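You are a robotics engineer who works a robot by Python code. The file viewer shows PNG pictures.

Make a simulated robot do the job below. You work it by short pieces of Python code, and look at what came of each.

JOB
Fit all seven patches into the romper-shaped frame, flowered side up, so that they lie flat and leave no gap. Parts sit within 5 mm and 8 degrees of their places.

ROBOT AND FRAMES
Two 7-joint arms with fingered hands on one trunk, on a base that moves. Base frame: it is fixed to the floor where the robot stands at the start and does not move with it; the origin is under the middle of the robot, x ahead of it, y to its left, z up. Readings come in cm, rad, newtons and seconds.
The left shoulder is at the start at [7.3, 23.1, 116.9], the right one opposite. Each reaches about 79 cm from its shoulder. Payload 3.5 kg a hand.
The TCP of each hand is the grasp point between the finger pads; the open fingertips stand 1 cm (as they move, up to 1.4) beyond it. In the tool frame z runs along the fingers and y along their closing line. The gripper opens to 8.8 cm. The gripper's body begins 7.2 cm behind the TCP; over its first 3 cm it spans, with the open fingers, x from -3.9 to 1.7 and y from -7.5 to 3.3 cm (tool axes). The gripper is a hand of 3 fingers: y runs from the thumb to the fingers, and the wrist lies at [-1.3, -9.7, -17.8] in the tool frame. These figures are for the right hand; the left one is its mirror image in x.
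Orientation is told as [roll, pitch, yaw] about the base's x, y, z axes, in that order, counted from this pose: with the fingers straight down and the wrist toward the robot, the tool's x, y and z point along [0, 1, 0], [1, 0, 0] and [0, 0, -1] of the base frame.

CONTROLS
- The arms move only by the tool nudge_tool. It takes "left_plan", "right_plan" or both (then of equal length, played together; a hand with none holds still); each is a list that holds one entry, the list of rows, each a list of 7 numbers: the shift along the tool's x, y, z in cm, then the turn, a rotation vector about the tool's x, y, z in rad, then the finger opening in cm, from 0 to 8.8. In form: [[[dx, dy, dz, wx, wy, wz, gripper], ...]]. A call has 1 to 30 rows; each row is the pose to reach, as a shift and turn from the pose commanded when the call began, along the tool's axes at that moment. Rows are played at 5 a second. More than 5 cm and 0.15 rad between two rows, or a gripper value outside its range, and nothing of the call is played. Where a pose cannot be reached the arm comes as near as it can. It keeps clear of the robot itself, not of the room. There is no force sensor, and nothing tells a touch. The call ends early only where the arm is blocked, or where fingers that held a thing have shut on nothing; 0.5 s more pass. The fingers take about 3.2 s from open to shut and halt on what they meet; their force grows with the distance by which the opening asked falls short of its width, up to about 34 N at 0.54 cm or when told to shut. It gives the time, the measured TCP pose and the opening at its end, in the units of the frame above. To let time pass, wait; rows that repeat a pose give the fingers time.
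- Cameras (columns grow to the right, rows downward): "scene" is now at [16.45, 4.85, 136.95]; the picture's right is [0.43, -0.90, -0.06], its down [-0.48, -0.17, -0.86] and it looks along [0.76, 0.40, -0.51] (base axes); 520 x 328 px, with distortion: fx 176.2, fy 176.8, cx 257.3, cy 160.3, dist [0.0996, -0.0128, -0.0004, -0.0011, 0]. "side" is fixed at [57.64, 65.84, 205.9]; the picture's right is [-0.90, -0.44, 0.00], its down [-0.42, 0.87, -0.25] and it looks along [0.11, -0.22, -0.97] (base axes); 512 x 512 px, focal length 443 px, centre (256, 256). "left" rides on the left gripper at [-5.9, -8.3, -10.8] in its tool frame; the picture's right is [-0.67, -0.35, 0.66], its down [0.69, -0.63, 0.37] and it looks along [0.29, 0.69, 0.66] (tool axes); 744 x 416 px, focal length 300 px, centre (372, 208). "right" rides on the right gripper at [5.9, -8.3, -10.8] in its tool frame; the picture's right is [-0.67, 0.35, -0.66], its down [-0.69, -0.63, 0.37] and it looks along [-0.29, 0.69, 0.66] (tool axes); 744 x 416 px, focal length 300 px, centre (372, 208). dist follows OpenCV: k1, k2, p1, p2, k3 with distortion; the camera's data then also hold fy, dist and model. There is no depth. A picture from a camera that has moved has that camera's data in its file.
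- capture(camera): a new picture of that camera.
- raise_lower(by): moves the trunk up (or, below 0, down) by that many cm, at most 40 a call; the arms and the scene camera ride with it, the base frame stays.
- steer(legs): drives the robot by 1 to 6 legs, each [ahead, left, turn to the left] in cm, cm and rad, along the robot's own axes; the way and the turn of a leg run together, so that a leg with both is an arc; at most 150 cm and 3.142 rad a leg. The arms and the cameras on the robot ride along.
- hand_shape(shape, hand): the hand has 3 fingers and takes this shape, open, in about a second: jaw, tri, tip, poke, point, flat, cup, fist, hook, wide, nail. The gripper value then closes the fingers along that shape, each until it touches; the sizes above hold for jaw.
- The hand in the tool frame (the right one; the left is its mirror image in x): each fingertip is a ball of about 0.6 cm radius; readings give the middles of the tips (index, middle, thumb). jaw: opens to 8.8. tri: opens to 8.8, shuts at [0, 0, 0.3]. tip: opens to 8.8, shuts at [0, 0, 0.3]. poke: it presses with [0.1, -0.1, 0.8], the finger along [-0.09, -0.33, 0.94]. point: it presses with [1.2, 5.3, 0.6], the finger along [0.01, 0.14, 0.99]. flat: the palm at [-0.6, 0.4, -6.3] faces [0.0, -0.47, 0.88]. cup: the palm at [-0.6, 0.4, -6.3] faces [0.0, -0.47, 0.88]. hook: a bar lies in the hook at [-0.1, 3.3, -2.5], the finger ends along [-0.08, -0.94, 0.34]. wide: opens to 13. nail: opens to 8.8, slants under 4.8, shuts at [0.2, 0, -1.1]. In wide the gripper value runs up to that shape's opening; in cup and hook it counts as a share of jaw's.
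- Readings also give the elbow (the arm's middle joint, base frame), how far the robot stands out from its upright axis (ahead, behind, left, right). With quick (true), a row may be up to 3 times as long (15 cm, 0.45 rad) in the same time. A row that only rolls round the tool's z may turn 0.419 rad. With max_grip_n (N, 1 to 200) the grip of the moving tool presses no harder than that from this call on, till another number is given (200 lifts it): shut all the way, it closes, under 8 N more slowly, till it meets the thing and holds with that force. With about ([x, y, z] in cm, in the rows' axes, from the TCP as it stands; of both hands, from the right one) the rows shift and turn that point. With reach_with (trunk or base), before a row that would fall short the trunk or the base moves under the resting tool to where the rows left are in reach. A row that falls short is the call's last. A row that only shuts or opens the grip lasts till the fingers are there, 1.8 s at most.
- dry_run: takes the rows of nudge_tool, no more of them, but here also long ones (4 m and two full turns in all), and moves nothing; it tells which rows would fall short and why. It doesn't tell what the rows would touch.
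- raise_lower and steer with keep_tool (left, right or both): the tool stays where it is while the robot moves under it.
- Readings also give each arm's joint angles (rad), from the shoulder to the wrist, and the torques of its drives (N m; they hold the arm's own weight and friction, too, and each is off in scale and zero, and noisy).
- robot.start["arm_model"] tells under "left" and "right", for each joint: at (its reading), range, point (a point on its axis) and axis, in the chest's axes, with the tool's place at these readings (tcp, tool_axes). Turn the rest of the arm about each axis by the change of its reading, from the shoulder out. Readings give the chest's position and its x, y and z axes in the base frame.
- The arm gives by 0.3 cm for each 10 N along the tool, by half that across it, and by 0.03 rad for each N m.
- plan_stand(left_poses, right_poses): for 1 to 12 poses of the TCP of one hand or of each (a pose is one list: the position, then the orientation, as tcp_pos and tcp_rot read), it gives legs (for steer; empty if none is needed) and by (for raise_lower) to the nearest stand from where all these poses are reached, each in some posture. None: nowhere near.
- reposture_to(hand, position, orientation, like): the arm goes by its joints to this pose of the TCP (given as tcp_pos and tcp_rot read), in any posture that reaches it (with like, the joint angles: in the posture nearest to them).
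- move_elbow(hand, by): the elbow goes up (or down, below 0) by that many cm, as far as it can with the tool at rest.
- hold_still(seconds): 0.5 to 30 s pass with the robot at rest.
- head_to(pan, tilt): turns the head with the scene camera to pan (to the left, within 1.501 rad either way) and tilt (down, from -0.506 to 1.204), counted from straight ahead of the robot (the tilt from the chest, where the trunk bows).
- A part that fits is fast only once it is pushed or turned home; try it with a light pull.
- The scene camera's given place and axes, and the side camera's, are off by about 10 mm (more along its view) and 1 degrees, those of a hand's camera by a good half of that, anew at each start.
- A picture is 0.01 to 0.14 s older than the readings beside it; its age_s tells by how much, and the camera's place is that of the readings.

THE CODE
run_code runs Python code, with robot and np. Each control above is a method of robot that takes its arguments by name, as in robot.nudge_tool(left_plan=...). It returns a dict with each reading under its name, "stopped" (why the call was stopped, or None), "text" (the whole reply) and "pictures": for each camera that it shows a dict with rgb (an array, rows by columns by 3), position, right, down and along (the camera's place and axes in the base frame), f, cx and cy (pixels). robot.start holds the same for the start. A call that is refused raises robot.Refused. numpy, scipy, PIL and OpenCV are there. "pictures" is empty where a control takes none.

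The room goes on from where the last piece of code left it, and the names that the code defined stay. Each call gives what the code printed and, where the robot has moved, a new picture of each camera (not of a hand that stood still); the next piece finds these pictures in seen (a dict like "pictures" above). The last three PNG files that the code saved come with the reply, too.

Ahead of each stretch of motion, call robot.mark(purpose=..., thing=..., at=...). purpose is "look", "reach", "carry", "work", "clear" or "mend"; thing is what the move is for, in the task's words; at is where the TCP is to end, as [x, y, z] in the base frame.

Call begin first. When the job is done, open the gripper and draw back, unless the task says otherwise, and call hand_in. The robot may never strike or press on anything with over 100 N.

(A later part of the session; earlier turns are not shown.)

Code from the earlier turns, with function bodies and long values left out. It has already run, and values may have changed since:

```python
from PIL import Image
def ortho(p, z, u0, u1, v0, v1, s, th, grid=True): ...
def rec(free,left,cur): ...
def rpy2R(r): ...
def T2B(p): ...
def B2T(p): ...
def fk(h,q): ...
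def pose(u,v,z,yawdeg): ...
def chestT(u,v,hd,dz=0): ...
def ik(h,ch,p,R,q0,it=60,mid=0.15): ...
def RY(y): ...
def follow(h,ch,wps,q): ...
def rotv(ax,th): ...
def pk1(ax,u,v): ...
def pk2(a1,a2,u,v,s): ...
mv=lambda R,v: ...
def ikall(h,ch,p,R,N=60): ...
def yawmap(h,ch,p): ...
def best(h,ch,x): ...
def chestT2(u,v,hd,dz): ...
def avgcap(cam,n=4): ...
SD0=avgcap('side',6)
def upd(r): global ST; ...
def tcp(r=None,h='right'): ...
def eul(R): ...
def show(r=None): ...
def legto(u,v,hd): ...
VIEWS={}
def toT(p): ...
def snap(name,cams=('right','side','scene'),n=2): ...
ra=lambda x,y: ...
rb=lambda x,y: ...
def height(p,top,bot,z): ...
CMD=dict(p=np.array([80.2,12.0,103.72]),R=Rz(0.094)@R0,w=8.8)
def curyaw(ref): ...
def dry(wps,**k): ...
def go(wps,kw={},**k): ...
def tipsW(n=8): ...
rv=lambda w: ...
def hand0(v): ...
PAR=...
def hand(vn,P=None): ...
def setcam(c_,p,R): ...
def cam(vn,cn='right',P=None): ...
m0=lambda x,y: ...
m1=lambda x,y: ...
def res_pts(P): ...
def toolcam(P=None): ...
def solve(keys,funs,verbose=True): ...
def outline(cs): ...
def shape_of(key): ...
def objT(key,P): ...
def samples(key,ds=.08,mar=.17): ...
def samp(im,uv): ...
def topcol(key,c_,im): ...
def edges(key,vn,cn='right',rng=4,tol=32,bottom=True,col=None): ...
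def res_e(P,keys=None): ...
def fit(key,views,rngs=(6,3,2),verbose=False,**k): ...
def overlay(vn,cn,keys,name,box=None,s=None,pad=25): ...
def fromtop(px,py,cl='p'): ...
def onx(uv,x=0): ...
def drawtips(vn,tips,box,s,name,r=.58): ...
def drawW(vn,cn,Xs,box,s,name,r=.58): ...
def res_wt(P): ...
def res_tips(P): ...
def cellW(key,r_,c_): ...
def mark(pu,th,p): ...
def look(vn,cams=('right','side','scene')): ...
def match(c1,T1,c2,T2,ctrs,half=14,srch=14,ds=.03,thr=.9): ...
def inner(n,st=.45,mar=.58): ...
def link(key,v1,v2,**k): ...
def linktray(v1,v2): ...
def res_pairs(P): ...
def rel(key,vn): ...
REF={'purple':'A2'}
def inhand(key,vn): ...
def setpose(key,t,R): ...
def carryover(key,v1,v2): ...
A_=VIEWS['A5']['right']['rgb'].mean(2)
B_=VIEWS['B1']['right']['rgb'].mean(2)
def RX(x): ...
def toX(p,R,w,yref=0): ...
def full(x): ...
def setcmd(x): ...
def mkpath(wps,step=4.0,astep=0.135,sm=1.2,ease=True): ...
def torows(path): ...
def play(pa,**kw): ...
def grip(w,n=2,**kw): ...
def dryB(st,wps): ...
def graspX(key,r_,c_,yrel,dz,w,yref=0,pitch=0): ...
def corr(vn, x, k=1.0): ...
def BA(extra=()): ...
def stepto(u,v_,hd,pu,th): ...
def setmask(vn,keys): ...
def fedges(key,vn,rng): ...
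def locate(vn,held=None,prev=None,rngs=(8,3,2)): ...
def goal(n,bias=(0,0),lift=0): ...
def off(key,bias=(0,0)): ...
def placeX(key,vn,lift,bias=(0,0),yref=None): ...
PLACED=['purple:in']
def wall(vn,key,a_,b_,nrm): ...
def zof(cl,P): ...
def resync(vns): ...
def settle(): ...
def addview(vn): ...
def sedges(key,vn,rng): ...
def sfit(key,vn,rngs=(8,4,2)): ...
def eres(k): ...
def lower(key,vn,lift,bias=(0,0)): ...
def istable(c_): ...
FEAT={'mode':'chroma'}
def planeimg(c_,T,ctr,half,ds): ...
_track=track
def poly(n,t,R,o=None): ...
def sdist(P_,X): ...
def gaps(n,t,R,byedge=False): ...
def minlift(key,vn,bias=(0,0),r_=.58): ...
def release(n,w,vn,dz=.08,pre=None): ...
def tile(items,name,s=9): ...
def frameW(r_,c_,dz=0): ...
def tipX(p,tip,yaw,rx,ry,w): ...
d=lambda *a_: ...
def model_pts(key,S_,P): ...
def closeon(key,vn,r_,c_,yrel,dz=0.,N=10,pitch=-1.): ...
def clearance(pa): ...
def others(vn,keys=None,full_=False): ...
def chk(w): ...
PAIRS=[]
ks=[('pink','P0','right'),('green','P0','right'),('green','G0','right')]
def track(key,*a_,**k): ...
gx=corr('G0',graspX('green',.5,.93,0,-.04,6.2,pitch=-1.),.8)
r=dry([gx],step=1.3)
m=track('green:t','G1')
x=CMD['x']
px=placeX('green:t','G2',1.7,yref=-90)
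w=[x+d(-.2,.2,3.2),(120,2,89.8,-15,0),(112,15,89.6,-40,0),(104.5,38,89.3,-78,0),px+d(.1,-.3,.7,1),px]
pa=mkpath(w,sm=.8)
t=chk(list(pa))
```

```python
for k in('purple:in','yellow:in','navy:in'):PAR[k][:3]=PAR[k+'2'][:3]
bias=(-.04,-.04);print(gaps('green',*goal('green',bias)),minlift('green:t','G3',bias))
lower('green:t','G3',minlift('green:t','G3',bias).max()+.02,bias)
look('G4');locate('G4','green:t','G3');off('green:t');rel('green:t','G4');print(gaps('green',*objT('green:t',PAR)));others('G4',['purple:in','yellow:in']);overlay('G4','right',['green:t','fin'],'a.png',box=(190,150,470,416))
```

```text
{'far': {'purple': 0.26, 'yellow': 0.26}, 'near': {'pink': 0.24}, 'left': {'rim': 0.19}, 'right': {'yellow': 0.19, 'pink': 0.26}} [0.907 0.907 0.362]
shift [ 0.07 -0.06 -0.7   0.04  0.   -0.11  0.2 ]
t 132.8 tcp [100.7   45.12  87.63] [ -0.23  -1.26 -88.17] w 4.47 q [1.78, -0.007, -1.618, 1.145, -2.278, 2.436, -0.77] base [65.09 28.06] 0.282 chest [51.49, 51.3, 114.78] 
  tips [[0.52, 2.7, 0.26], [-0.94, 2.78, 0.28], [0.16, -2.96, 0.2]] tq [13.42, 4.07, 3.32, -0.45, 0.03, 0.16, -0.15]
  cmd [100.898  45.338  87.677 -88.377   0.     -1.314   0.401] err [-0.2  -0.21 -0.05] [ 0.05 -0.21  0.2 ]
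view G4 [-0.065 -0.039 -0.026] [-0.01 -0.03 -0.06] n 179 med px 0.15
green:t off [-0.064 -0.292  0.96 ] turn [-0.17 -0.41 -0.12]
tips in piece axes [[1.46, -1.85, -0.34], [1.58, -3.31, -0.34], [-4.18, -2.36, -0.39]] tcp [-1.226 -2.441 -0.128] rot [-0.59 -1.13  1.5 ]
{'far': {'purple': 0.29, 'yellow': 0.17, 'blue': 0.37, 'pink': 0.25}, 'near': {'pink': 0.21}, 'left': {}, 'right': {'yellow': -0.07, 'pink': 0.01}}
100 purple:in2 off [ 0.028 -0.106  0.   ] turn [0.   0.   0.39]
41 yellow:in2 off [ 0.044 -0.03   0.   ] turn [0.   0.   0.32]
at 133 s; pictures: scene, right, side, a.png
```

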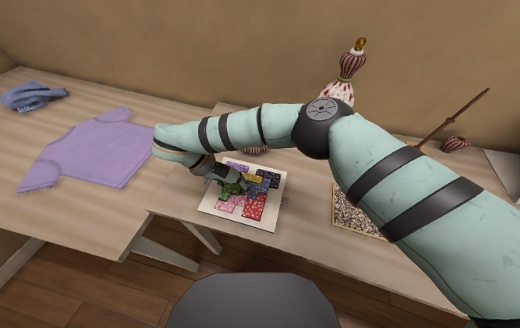

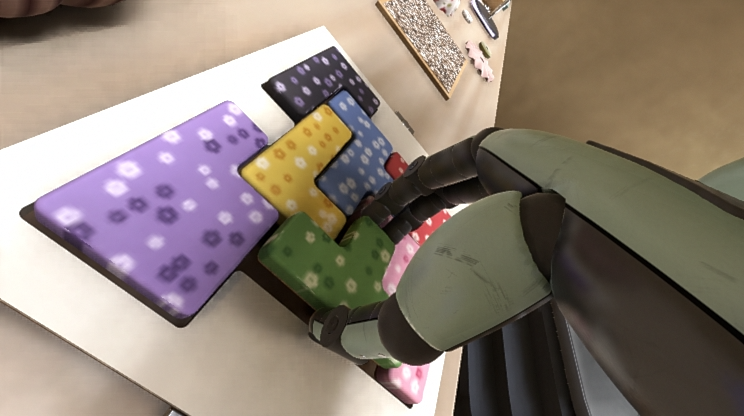

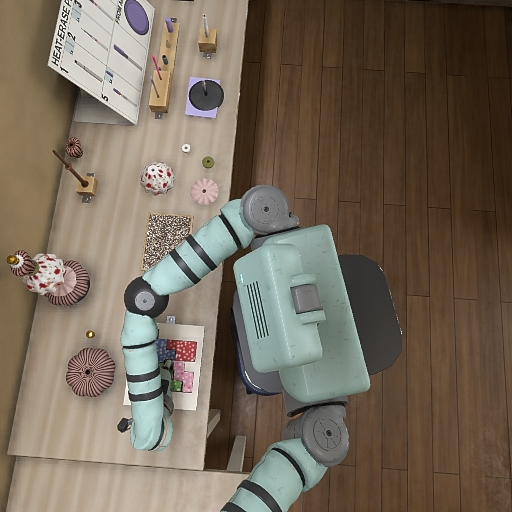

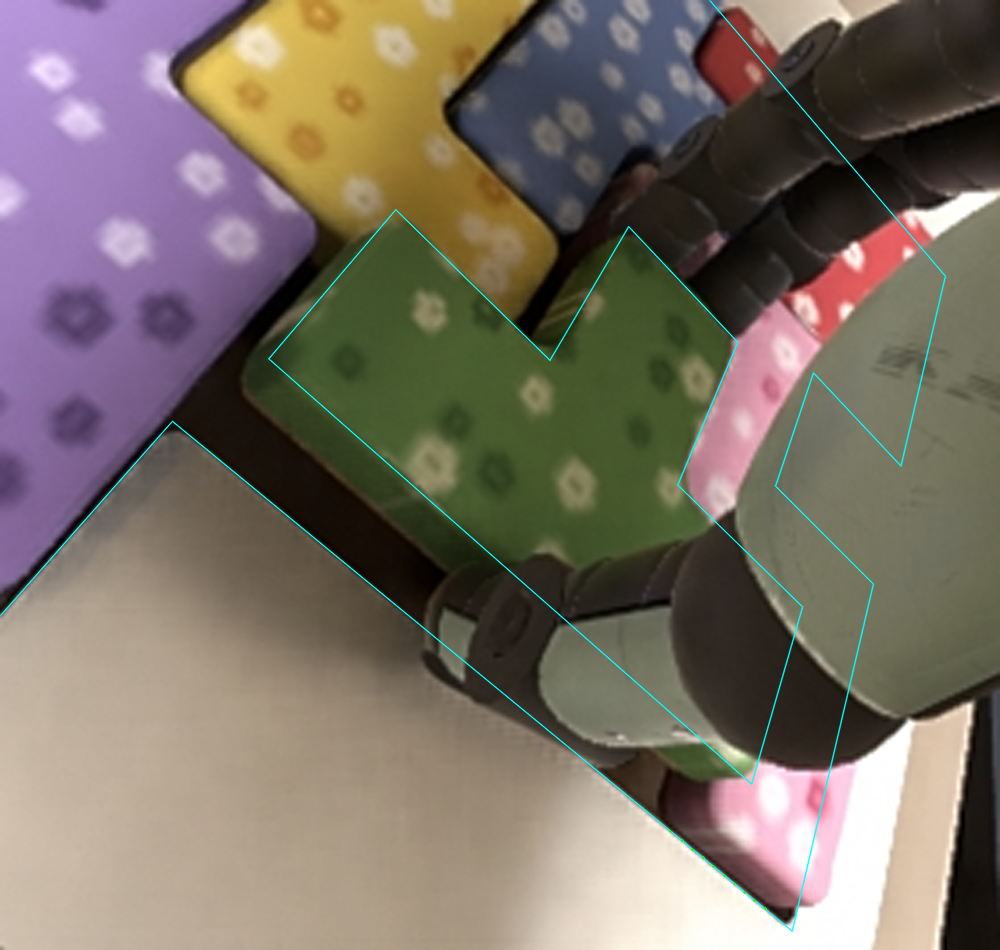

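```python
x=CMD['x']+d(.01,.18,0);play([(x+CMD['x'])/2,x])
look('G5');locate('G5','green:t','G4');off('green:t');rel('green:t','G5');print(gaps('green',*objT('green:t',PAR)));others('G5',['purple:in','yellow:in']);overlay('G5','right',['green:t','fin'],'a.png',box=(190,150,470,416))
```

```text
t 133.7 tcp [100.77  45.32  87.73] [ -0.23  -1.26 -88.17] w 4.47 q [1.784, -0.014, -1.62, 1.133, -2.276, 2.438, -0.775] base [65.09 28.06] 0.282 chest [51.5, 51.31, 114.78] 
  tips [[0.52, 2.7, 0.26], [-0.94, 2.78, 0.28], [0.16, -2.96, 0.2]] tq [13.03, 4.91, 3.56, -0.41, -0.07, 0.09, -0.05]
  cmd [100.908  45.518  87.677 -88.377   0.     -1.314   0.401] err [-0.13 -0.2   0.05] [ 0.05 -0.21  0.2 ]
view G5 [-0.056 -0.035 -0.094] [-0.06 -0.07 -0.05] n 179 med px 0.17
green:t off [-0.085 -0.104  1.007] turn [-0.13 -0.73 -0.05]
tips in piece axes [[1.47, -1.86, -0.34], [1.58, -3.32, -0.34], [-4.18, -2.36, -0.4]] tcp [-1.226 -2.443 -0.131] rot [-0.9  -1.22  1.44]
{'far': {'purple': 0.31, 'yellow': 0.31}, 'near': {'pink': 0.19}, 'left': {'rim': 0.25}, 'right': {'yellow': 0.12, 'pink': 0.2}}
99 purple:in2 off [ 0.028 -0.103  0.   ] turn [0.  0.  0.4]
44 yellow:in2 off [ 0.046 -0.036  0.   ] turn [0.   0.   0.45]
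at 134 s; pictures: scene, side, a.png
```

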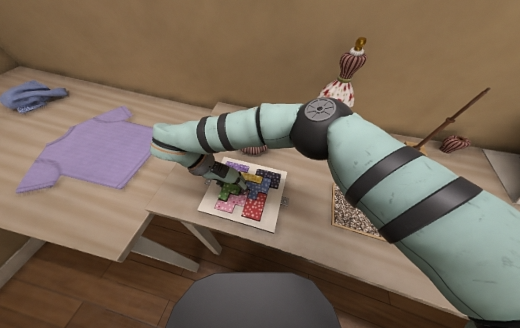

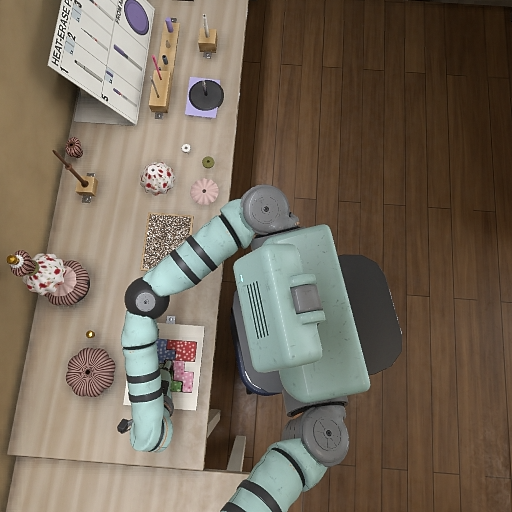

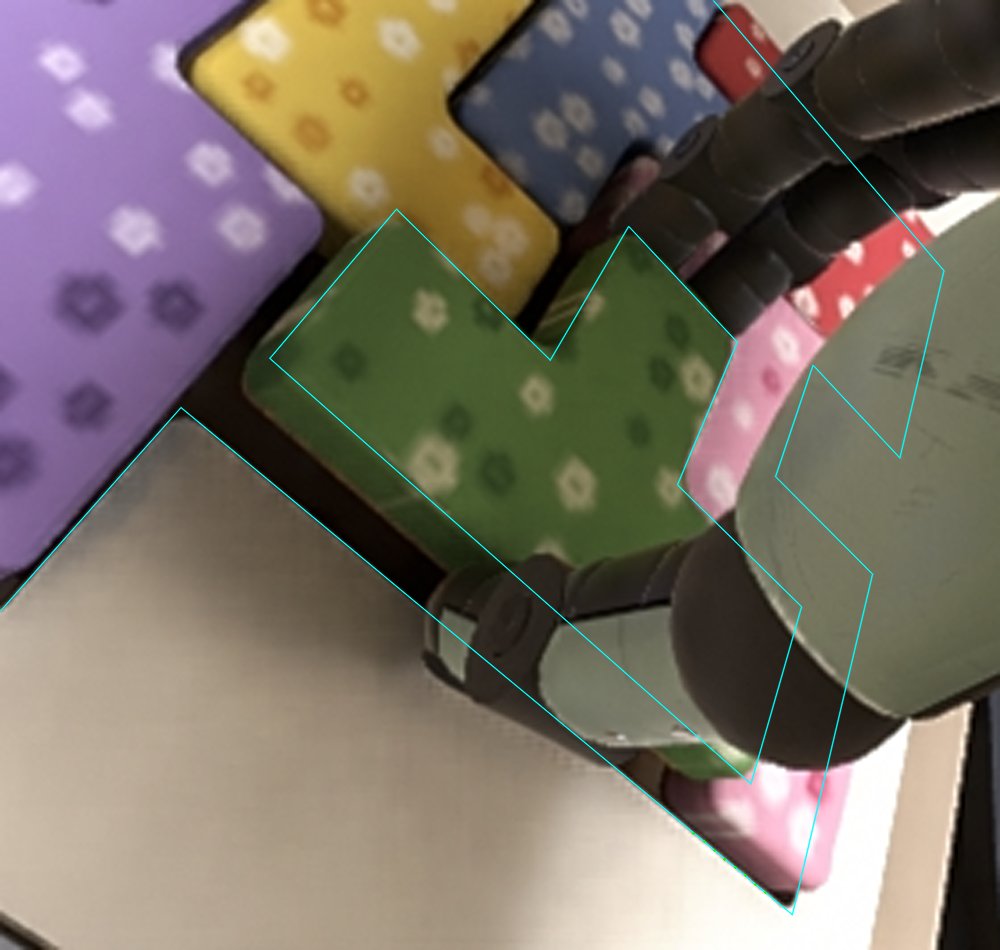

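```python
x=CMD['x']+d(.04,.09,-.09);play([(x+CMD['x'])/2,x])
look('G6',('right',));locate('G6','green:t','G5');e,w_=off('green:t');print(gaps('green',*objT('green:t',PAR)))
if -.11<e[1]<.06 and -.15<e[0]<.08:
    release('green',5.9,'G7',dz=0.0);others('G7',PLACED[:-1],True)
```

```text
t 134.5 tcp [100.92  45.44  87.55] [ -0.23  -1.26 -88.17] w 4.47 q [1.784, -0.017, -1.623, 1.121, -2.274, 2.435, -0.782] base [65.09 28.06] 0.282 chest [51.5, 51.3, 114.78] 
  tips [[0.45, 2.75, 0.35], [-0.85, 2.83, 0.31], [-0.03, -3.16, 0.24]] tq [12.59, 3.91, 3.35, -0.74, -0.11, -0.07, -0.08]
  cmd [100.948  45.608  87.587 -88.377   0.     -1.314   0.401] err [-0.03 -0.16 -0.04] [ 0.05 -0.21  0.2 ]
view G6 [-0.084 -0.047 -0.005] [-0.01 -0.04 -0.08] n 182 med px 0.15
green:t off [0.022 0.052 0.972] turn [-0.25  0.62  0.9 ]
{'far': {'purple': 0.2, 'yellow': 0.16, 'rim': 0.37}, 'near': {'pink': 0.28, 'rim': 0.39}, 'left': {'rim': 0.04}, 'right': {'yellow': 0.32, 'pink': 0.29}}
t 136.4 tcp [100.9   45.42  87.56] [ -0.23  -1.32 -88.17] w 5.9 q [1.785, -0.019, -1.625, 1.119, -2.274, 2.436, -0.784] base [65.09 28.06] 0.282 chest [51.49, 51.28, 114.78] 
  tips [[0.5, 3.47, 0.3], [-0.97, 3.77, 0.28], [-0.02, -3.63, 0.22]] tq [12.6, 4.22, 3.31, -0.57, -0.06, -0.13, -0.11]
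  cmd [100.948  45.608  87.587 -88.377   5.9    -1.314   0.401] err [-0.05 -0.19 -0.03] [-0.01 -0.21  0.2 ]
view G7 [-0.083 -0.046 -0.017] [-0.01 -0.04 -0.07] n 179 med px 0.15
green:in [103.332  44.189] yaw -88.47 (np.float64(0.001), array([0.04, 0.19])) n 43 med px 0.07
green:in off [ 0.017 -0.03   0.001] turn [0.04 0.19 1.15]
tips in piece axes [[2.24, -1.9, 0.59], [2.55, -3.37, 0.62], [-4.85, -2.45, 0.49]] tcp [-1.232 -2.414  0.805] rot [ 0.03 -1.46  0.21]
{'far': {'purple': 0.21, 'yellow': 0.15}, 'near': {'pink': 0.27}, 'left': {'rim': 0.1}, 'right': {'yellow': 0.24, 'pink': 0.19}}
99 purple:in2 off [ 0.028 -0.101  0.002] turn [ 0.23 -0.24  0.43]
48 navy:in2 off [0.055 0.005 0.045] turn [ 0.31 -0.13  0.04]
50 yellow:in2 off [ 0.049 -0.022  0.012] turn [ 0.11 -0.38  0.49]
57 blue:in2 off [ 0.012 -0.184 -0.072] turn [ 0.15 -0.16  0.56]
28 red:in2 off [0.02  0.076 0.047] turn [ 0.76  0.12 -1.21]
16 pink:in2 off [-0.12  -0.257 -0.121] turn [-0.45  0.74 -1.03]
at 136 s; pictures: scene, right, side, a.png
```

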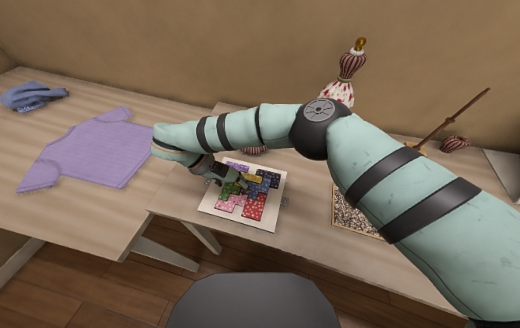

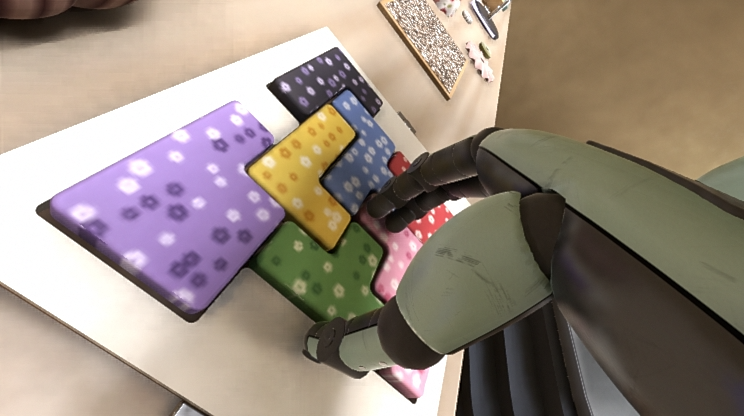

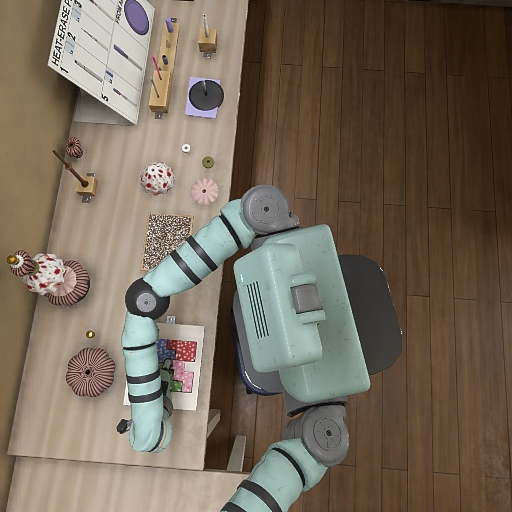

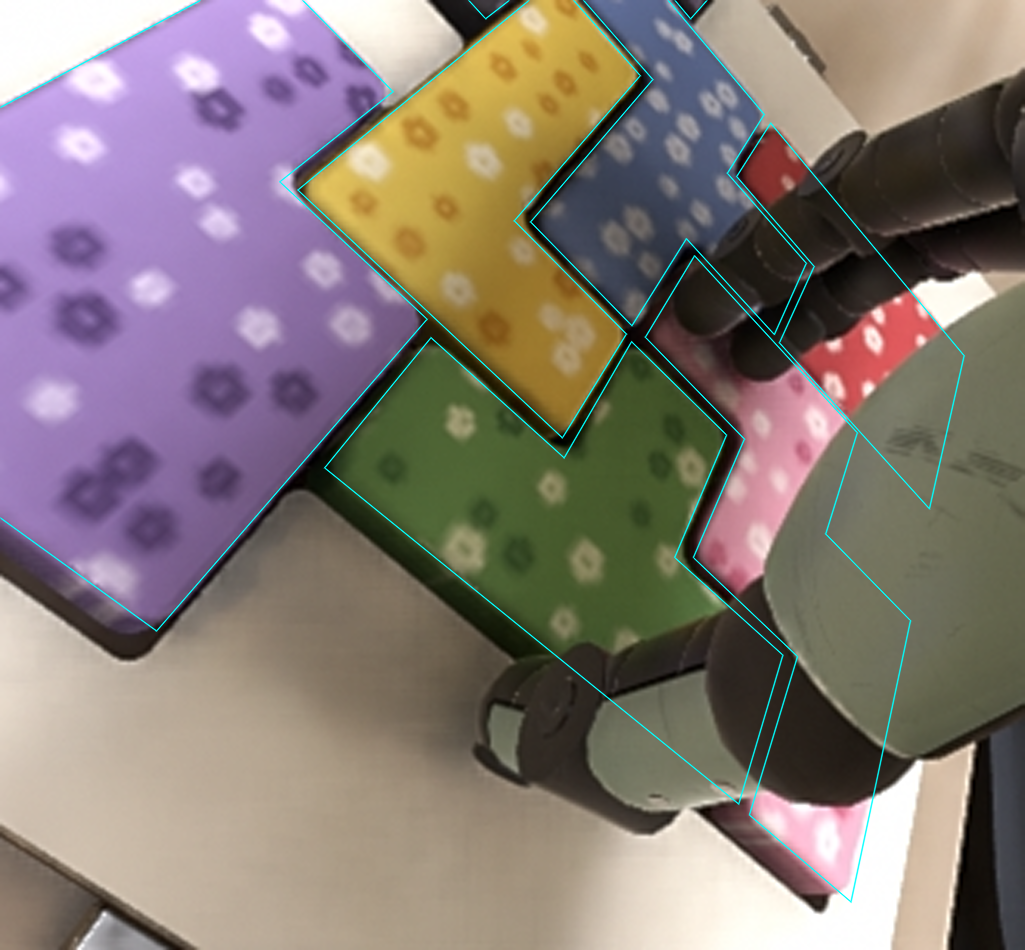

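```python
x=CMD['x'];end=np.array([101,27,103,5,8.8,0,0]);w=[x+d(0,0,3.5),end];pa=mkpath(w,sm=.9);pa[3:,4]=np.minimum(8.8,5.9+.45*np.arange(1,len(pa)-2));t=chk(list(pa));print(len(pa),t,clearance(pa));assert t.startswith('every')
mark('clear','romper-shaped frame',end);play(pa)
look('F',('right','side','scene'));locate('F');others('F',None,True);others('F')
Image.fromarray(np.hstack([ortho(cam('F',c_),86.8,90,114,29,54,26,0,False) for c_ in('right','side')])).save('a.png')
A_=SD0['rgb'];B_=VIEWS['F']['side']['rgb'];Image.fromarray(np.hstack([A_[:460,:250],B_[:460,:250]])).resize((1100,1012),Image.BICUBIC).save('b.png')
```

```text
15 right hand would fall short: row 14, 15 (row 14: joint 4, 5 at its end (1 is at the shoulder); short by 1.4 cm and 0.087 rad; the last pose is in reach with the trunk moved by 10.0 cm; with reach_with the robot looks for a place f {}
Traceback (most recent call last):
  File "code90", line 2, in <module>
    x=CMD['x'];end=np.array([101,27,103,5,8.8,0,0]);w=[x+d(0,0,3.5),end];pa=mkpath(w,sm=.9);pa[3:,4]=np.minimum(8.8,5.9+.45*np.arange(1,len(pa)-2));t=chk(list(pa));print(len(pa),t,clearance(pa));assert t.startswith('every')
                                                                                                                                                                                                          ~~~~~~~~~~~~^^^^^^^^^
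AssertionError
at 136 s; pictures: scene, side
```

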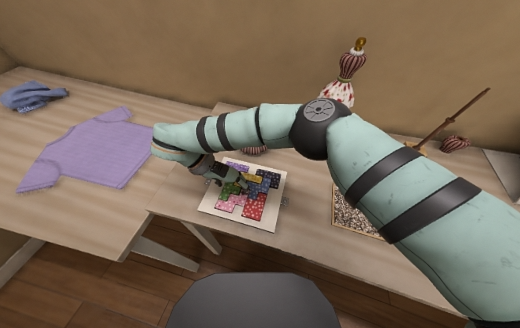

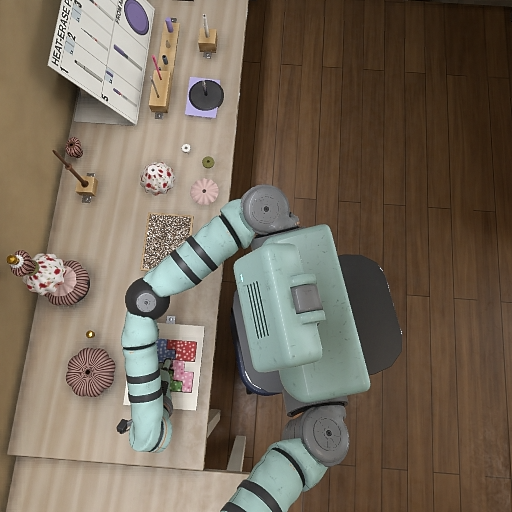

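```python
for e_ in[(104,29,103,5),(106,29,103,5),(105,30,103,-5)]:
    end=np.r_[e_,8.8,0,0];w=[x+d(0,0,3.5),end];pa=mkpath(w,sm=.9);pa[3:,4]=np.minimum(8.8,5.9+.45*np.arange(1,len(pa)-2));t=chk(list(pa));print(e_,len(pa),t[:80],clearance(pa))
    if t.startswith('every'):break
assert t.startswith('every')
mark('clear','romper-shaped frame',end);play(pa)
look('F',('right','side','scene'));locate('F');others('F',None,True);others('F')
Image.fromarray(np.hstack([ortho(cam('F',c_),86.8,90,114,29,54,26,0,False) for c_ in('right','side')])).save('a.png')
A_=SD0['rgb'];B_=VIEWS['F']['side']['rgb'];Image.fromarray(np.hstack([A_[:460,:250],B_[:460,:250]])).resize((1100,1012),Image.BICUBIC).save('b.png')
```

```text
(104, 29, 103, 5) 15 every row is in reach {}
t 139.7 tcp [103.95  28.73 103.15] [-0.17 -0.06  5.28] w 8.57 q [2.091, 1.014, -1.58, 2.484, -2.433, 1.841, -1.597] base [65.09 28.06] 0.282 chest [51.5, 51.26, 114.65] 
  tips [[0.52, 4.91, 0.24], [-0.92, 5.06, 0.42], [-0.06, -5.1, 0.05]] tq [10.01, 2.43, 3.09, -1.4, -0.35, -0.1, -0.14]
  cmd [104.   29.  103.    5.    8.8   0.    0. ] err [-0.05 -0.27  0.15] [-0.17 -0.07  0.27]
view F [ 0.002 -0.04  -0.151] [-0.05  0.01 -0.03] n 160 med px 0.06
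100 purple:in2 off [ 0.021 -0.097 -0.031] turn [-0.19  0.22  0.34]
47 navy:in2 off [ 0.039 -0.103  0.01 ] turn [ 0.07  0.81 -0.03]
50 yellow:in2 off [ 0.014 -0.068  0.049] turn [0.15 0.1  0.5 ]
70 blue:in2 off [ 0.033 -0.096 -0.071] turn [-0.06 -0.05  0.41]
99 red:in2 off [-0.04  -0.048  0.062] turn [-0.64  0.12 -0.88]
14 pink:in2 off [-0.025 -0.133 -0.065] turn [-0.9  -0.69 -1.64]
7 green:in2 off [-0.086 -0.237  0.352] turn [-1.85 -0.34  1.41]
100 purple:in2 off [ 0.01  -0.112  0.   ] turn [0.   0.   0.34]
48 navy:in2 off [ 0.046 -0.102  0.   ] turn [ 0.    0.   -0.08]
50 yellow:in2 off [ 0.03  -0.049  0.   ] turn [0.   0.   0.43]
70 blue:in2 off [ 0.014 -0.107  0.   ] turn [0.   0.   0.43]
99 red:in2 off [-0.035 -0.034  0.   ] turn [ 0.    0.   -0.89]
14 pink:in2 off [-0.033 -0.126  0.   ] turn [ 0.   0.  -1.6]
8 green:in2 off [ 0.009 -0.043  0.   ] turn [0.   0.   1.35]
at 140 s; pictures: scene, right, side, a.png, b.png
```

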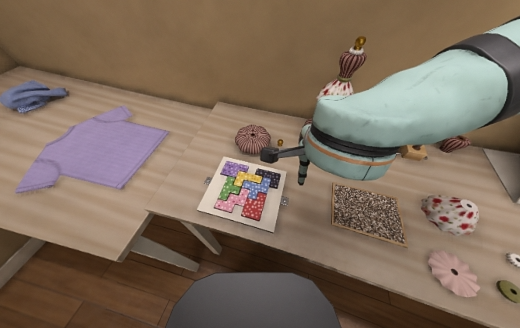

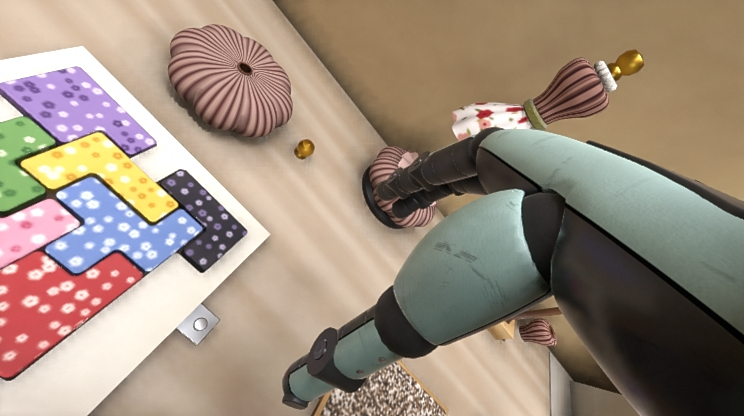

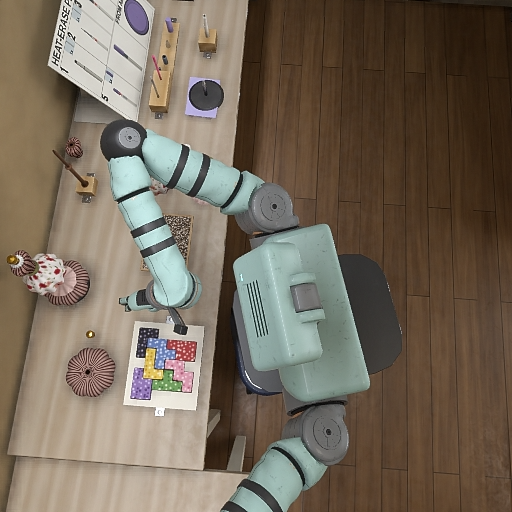

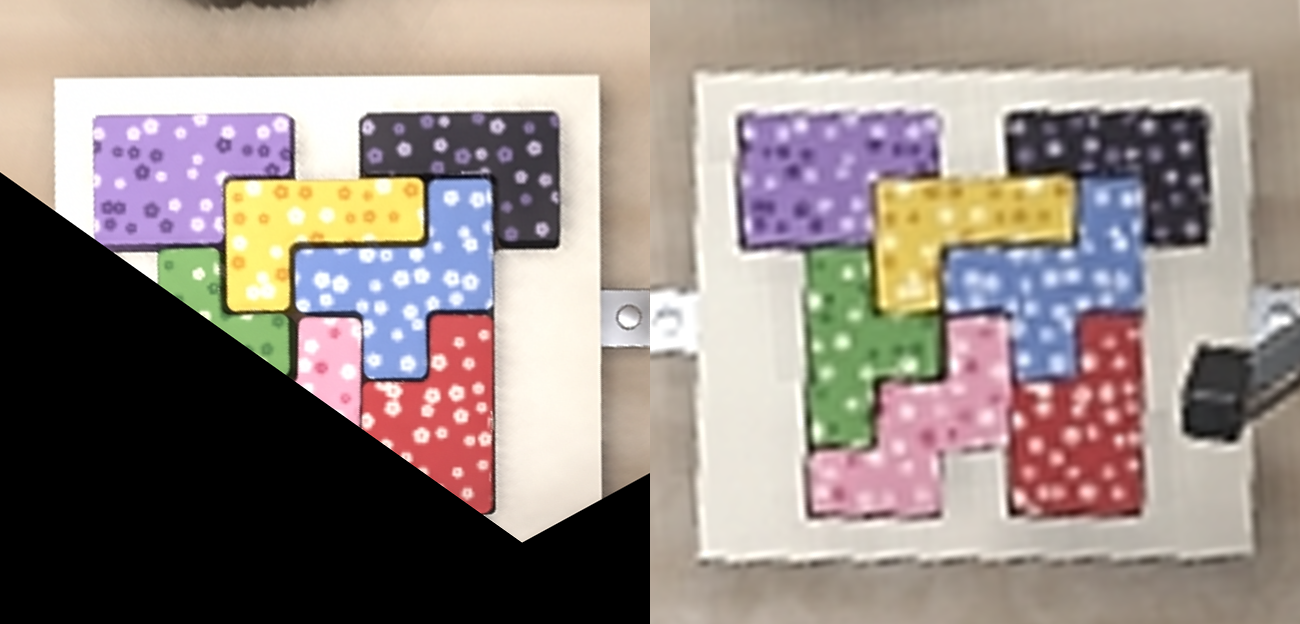

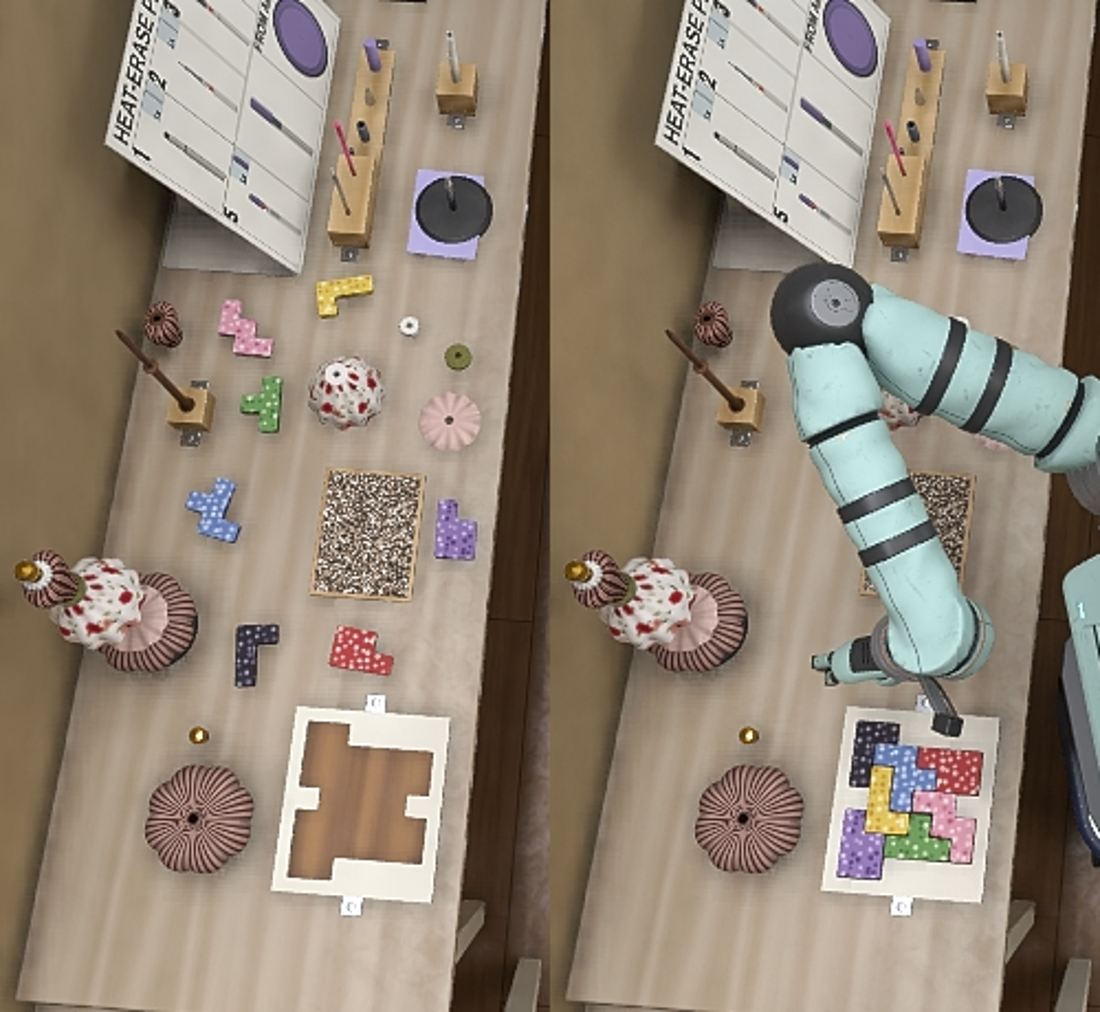

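Request:
hand_in()

```text
Handed in.
```

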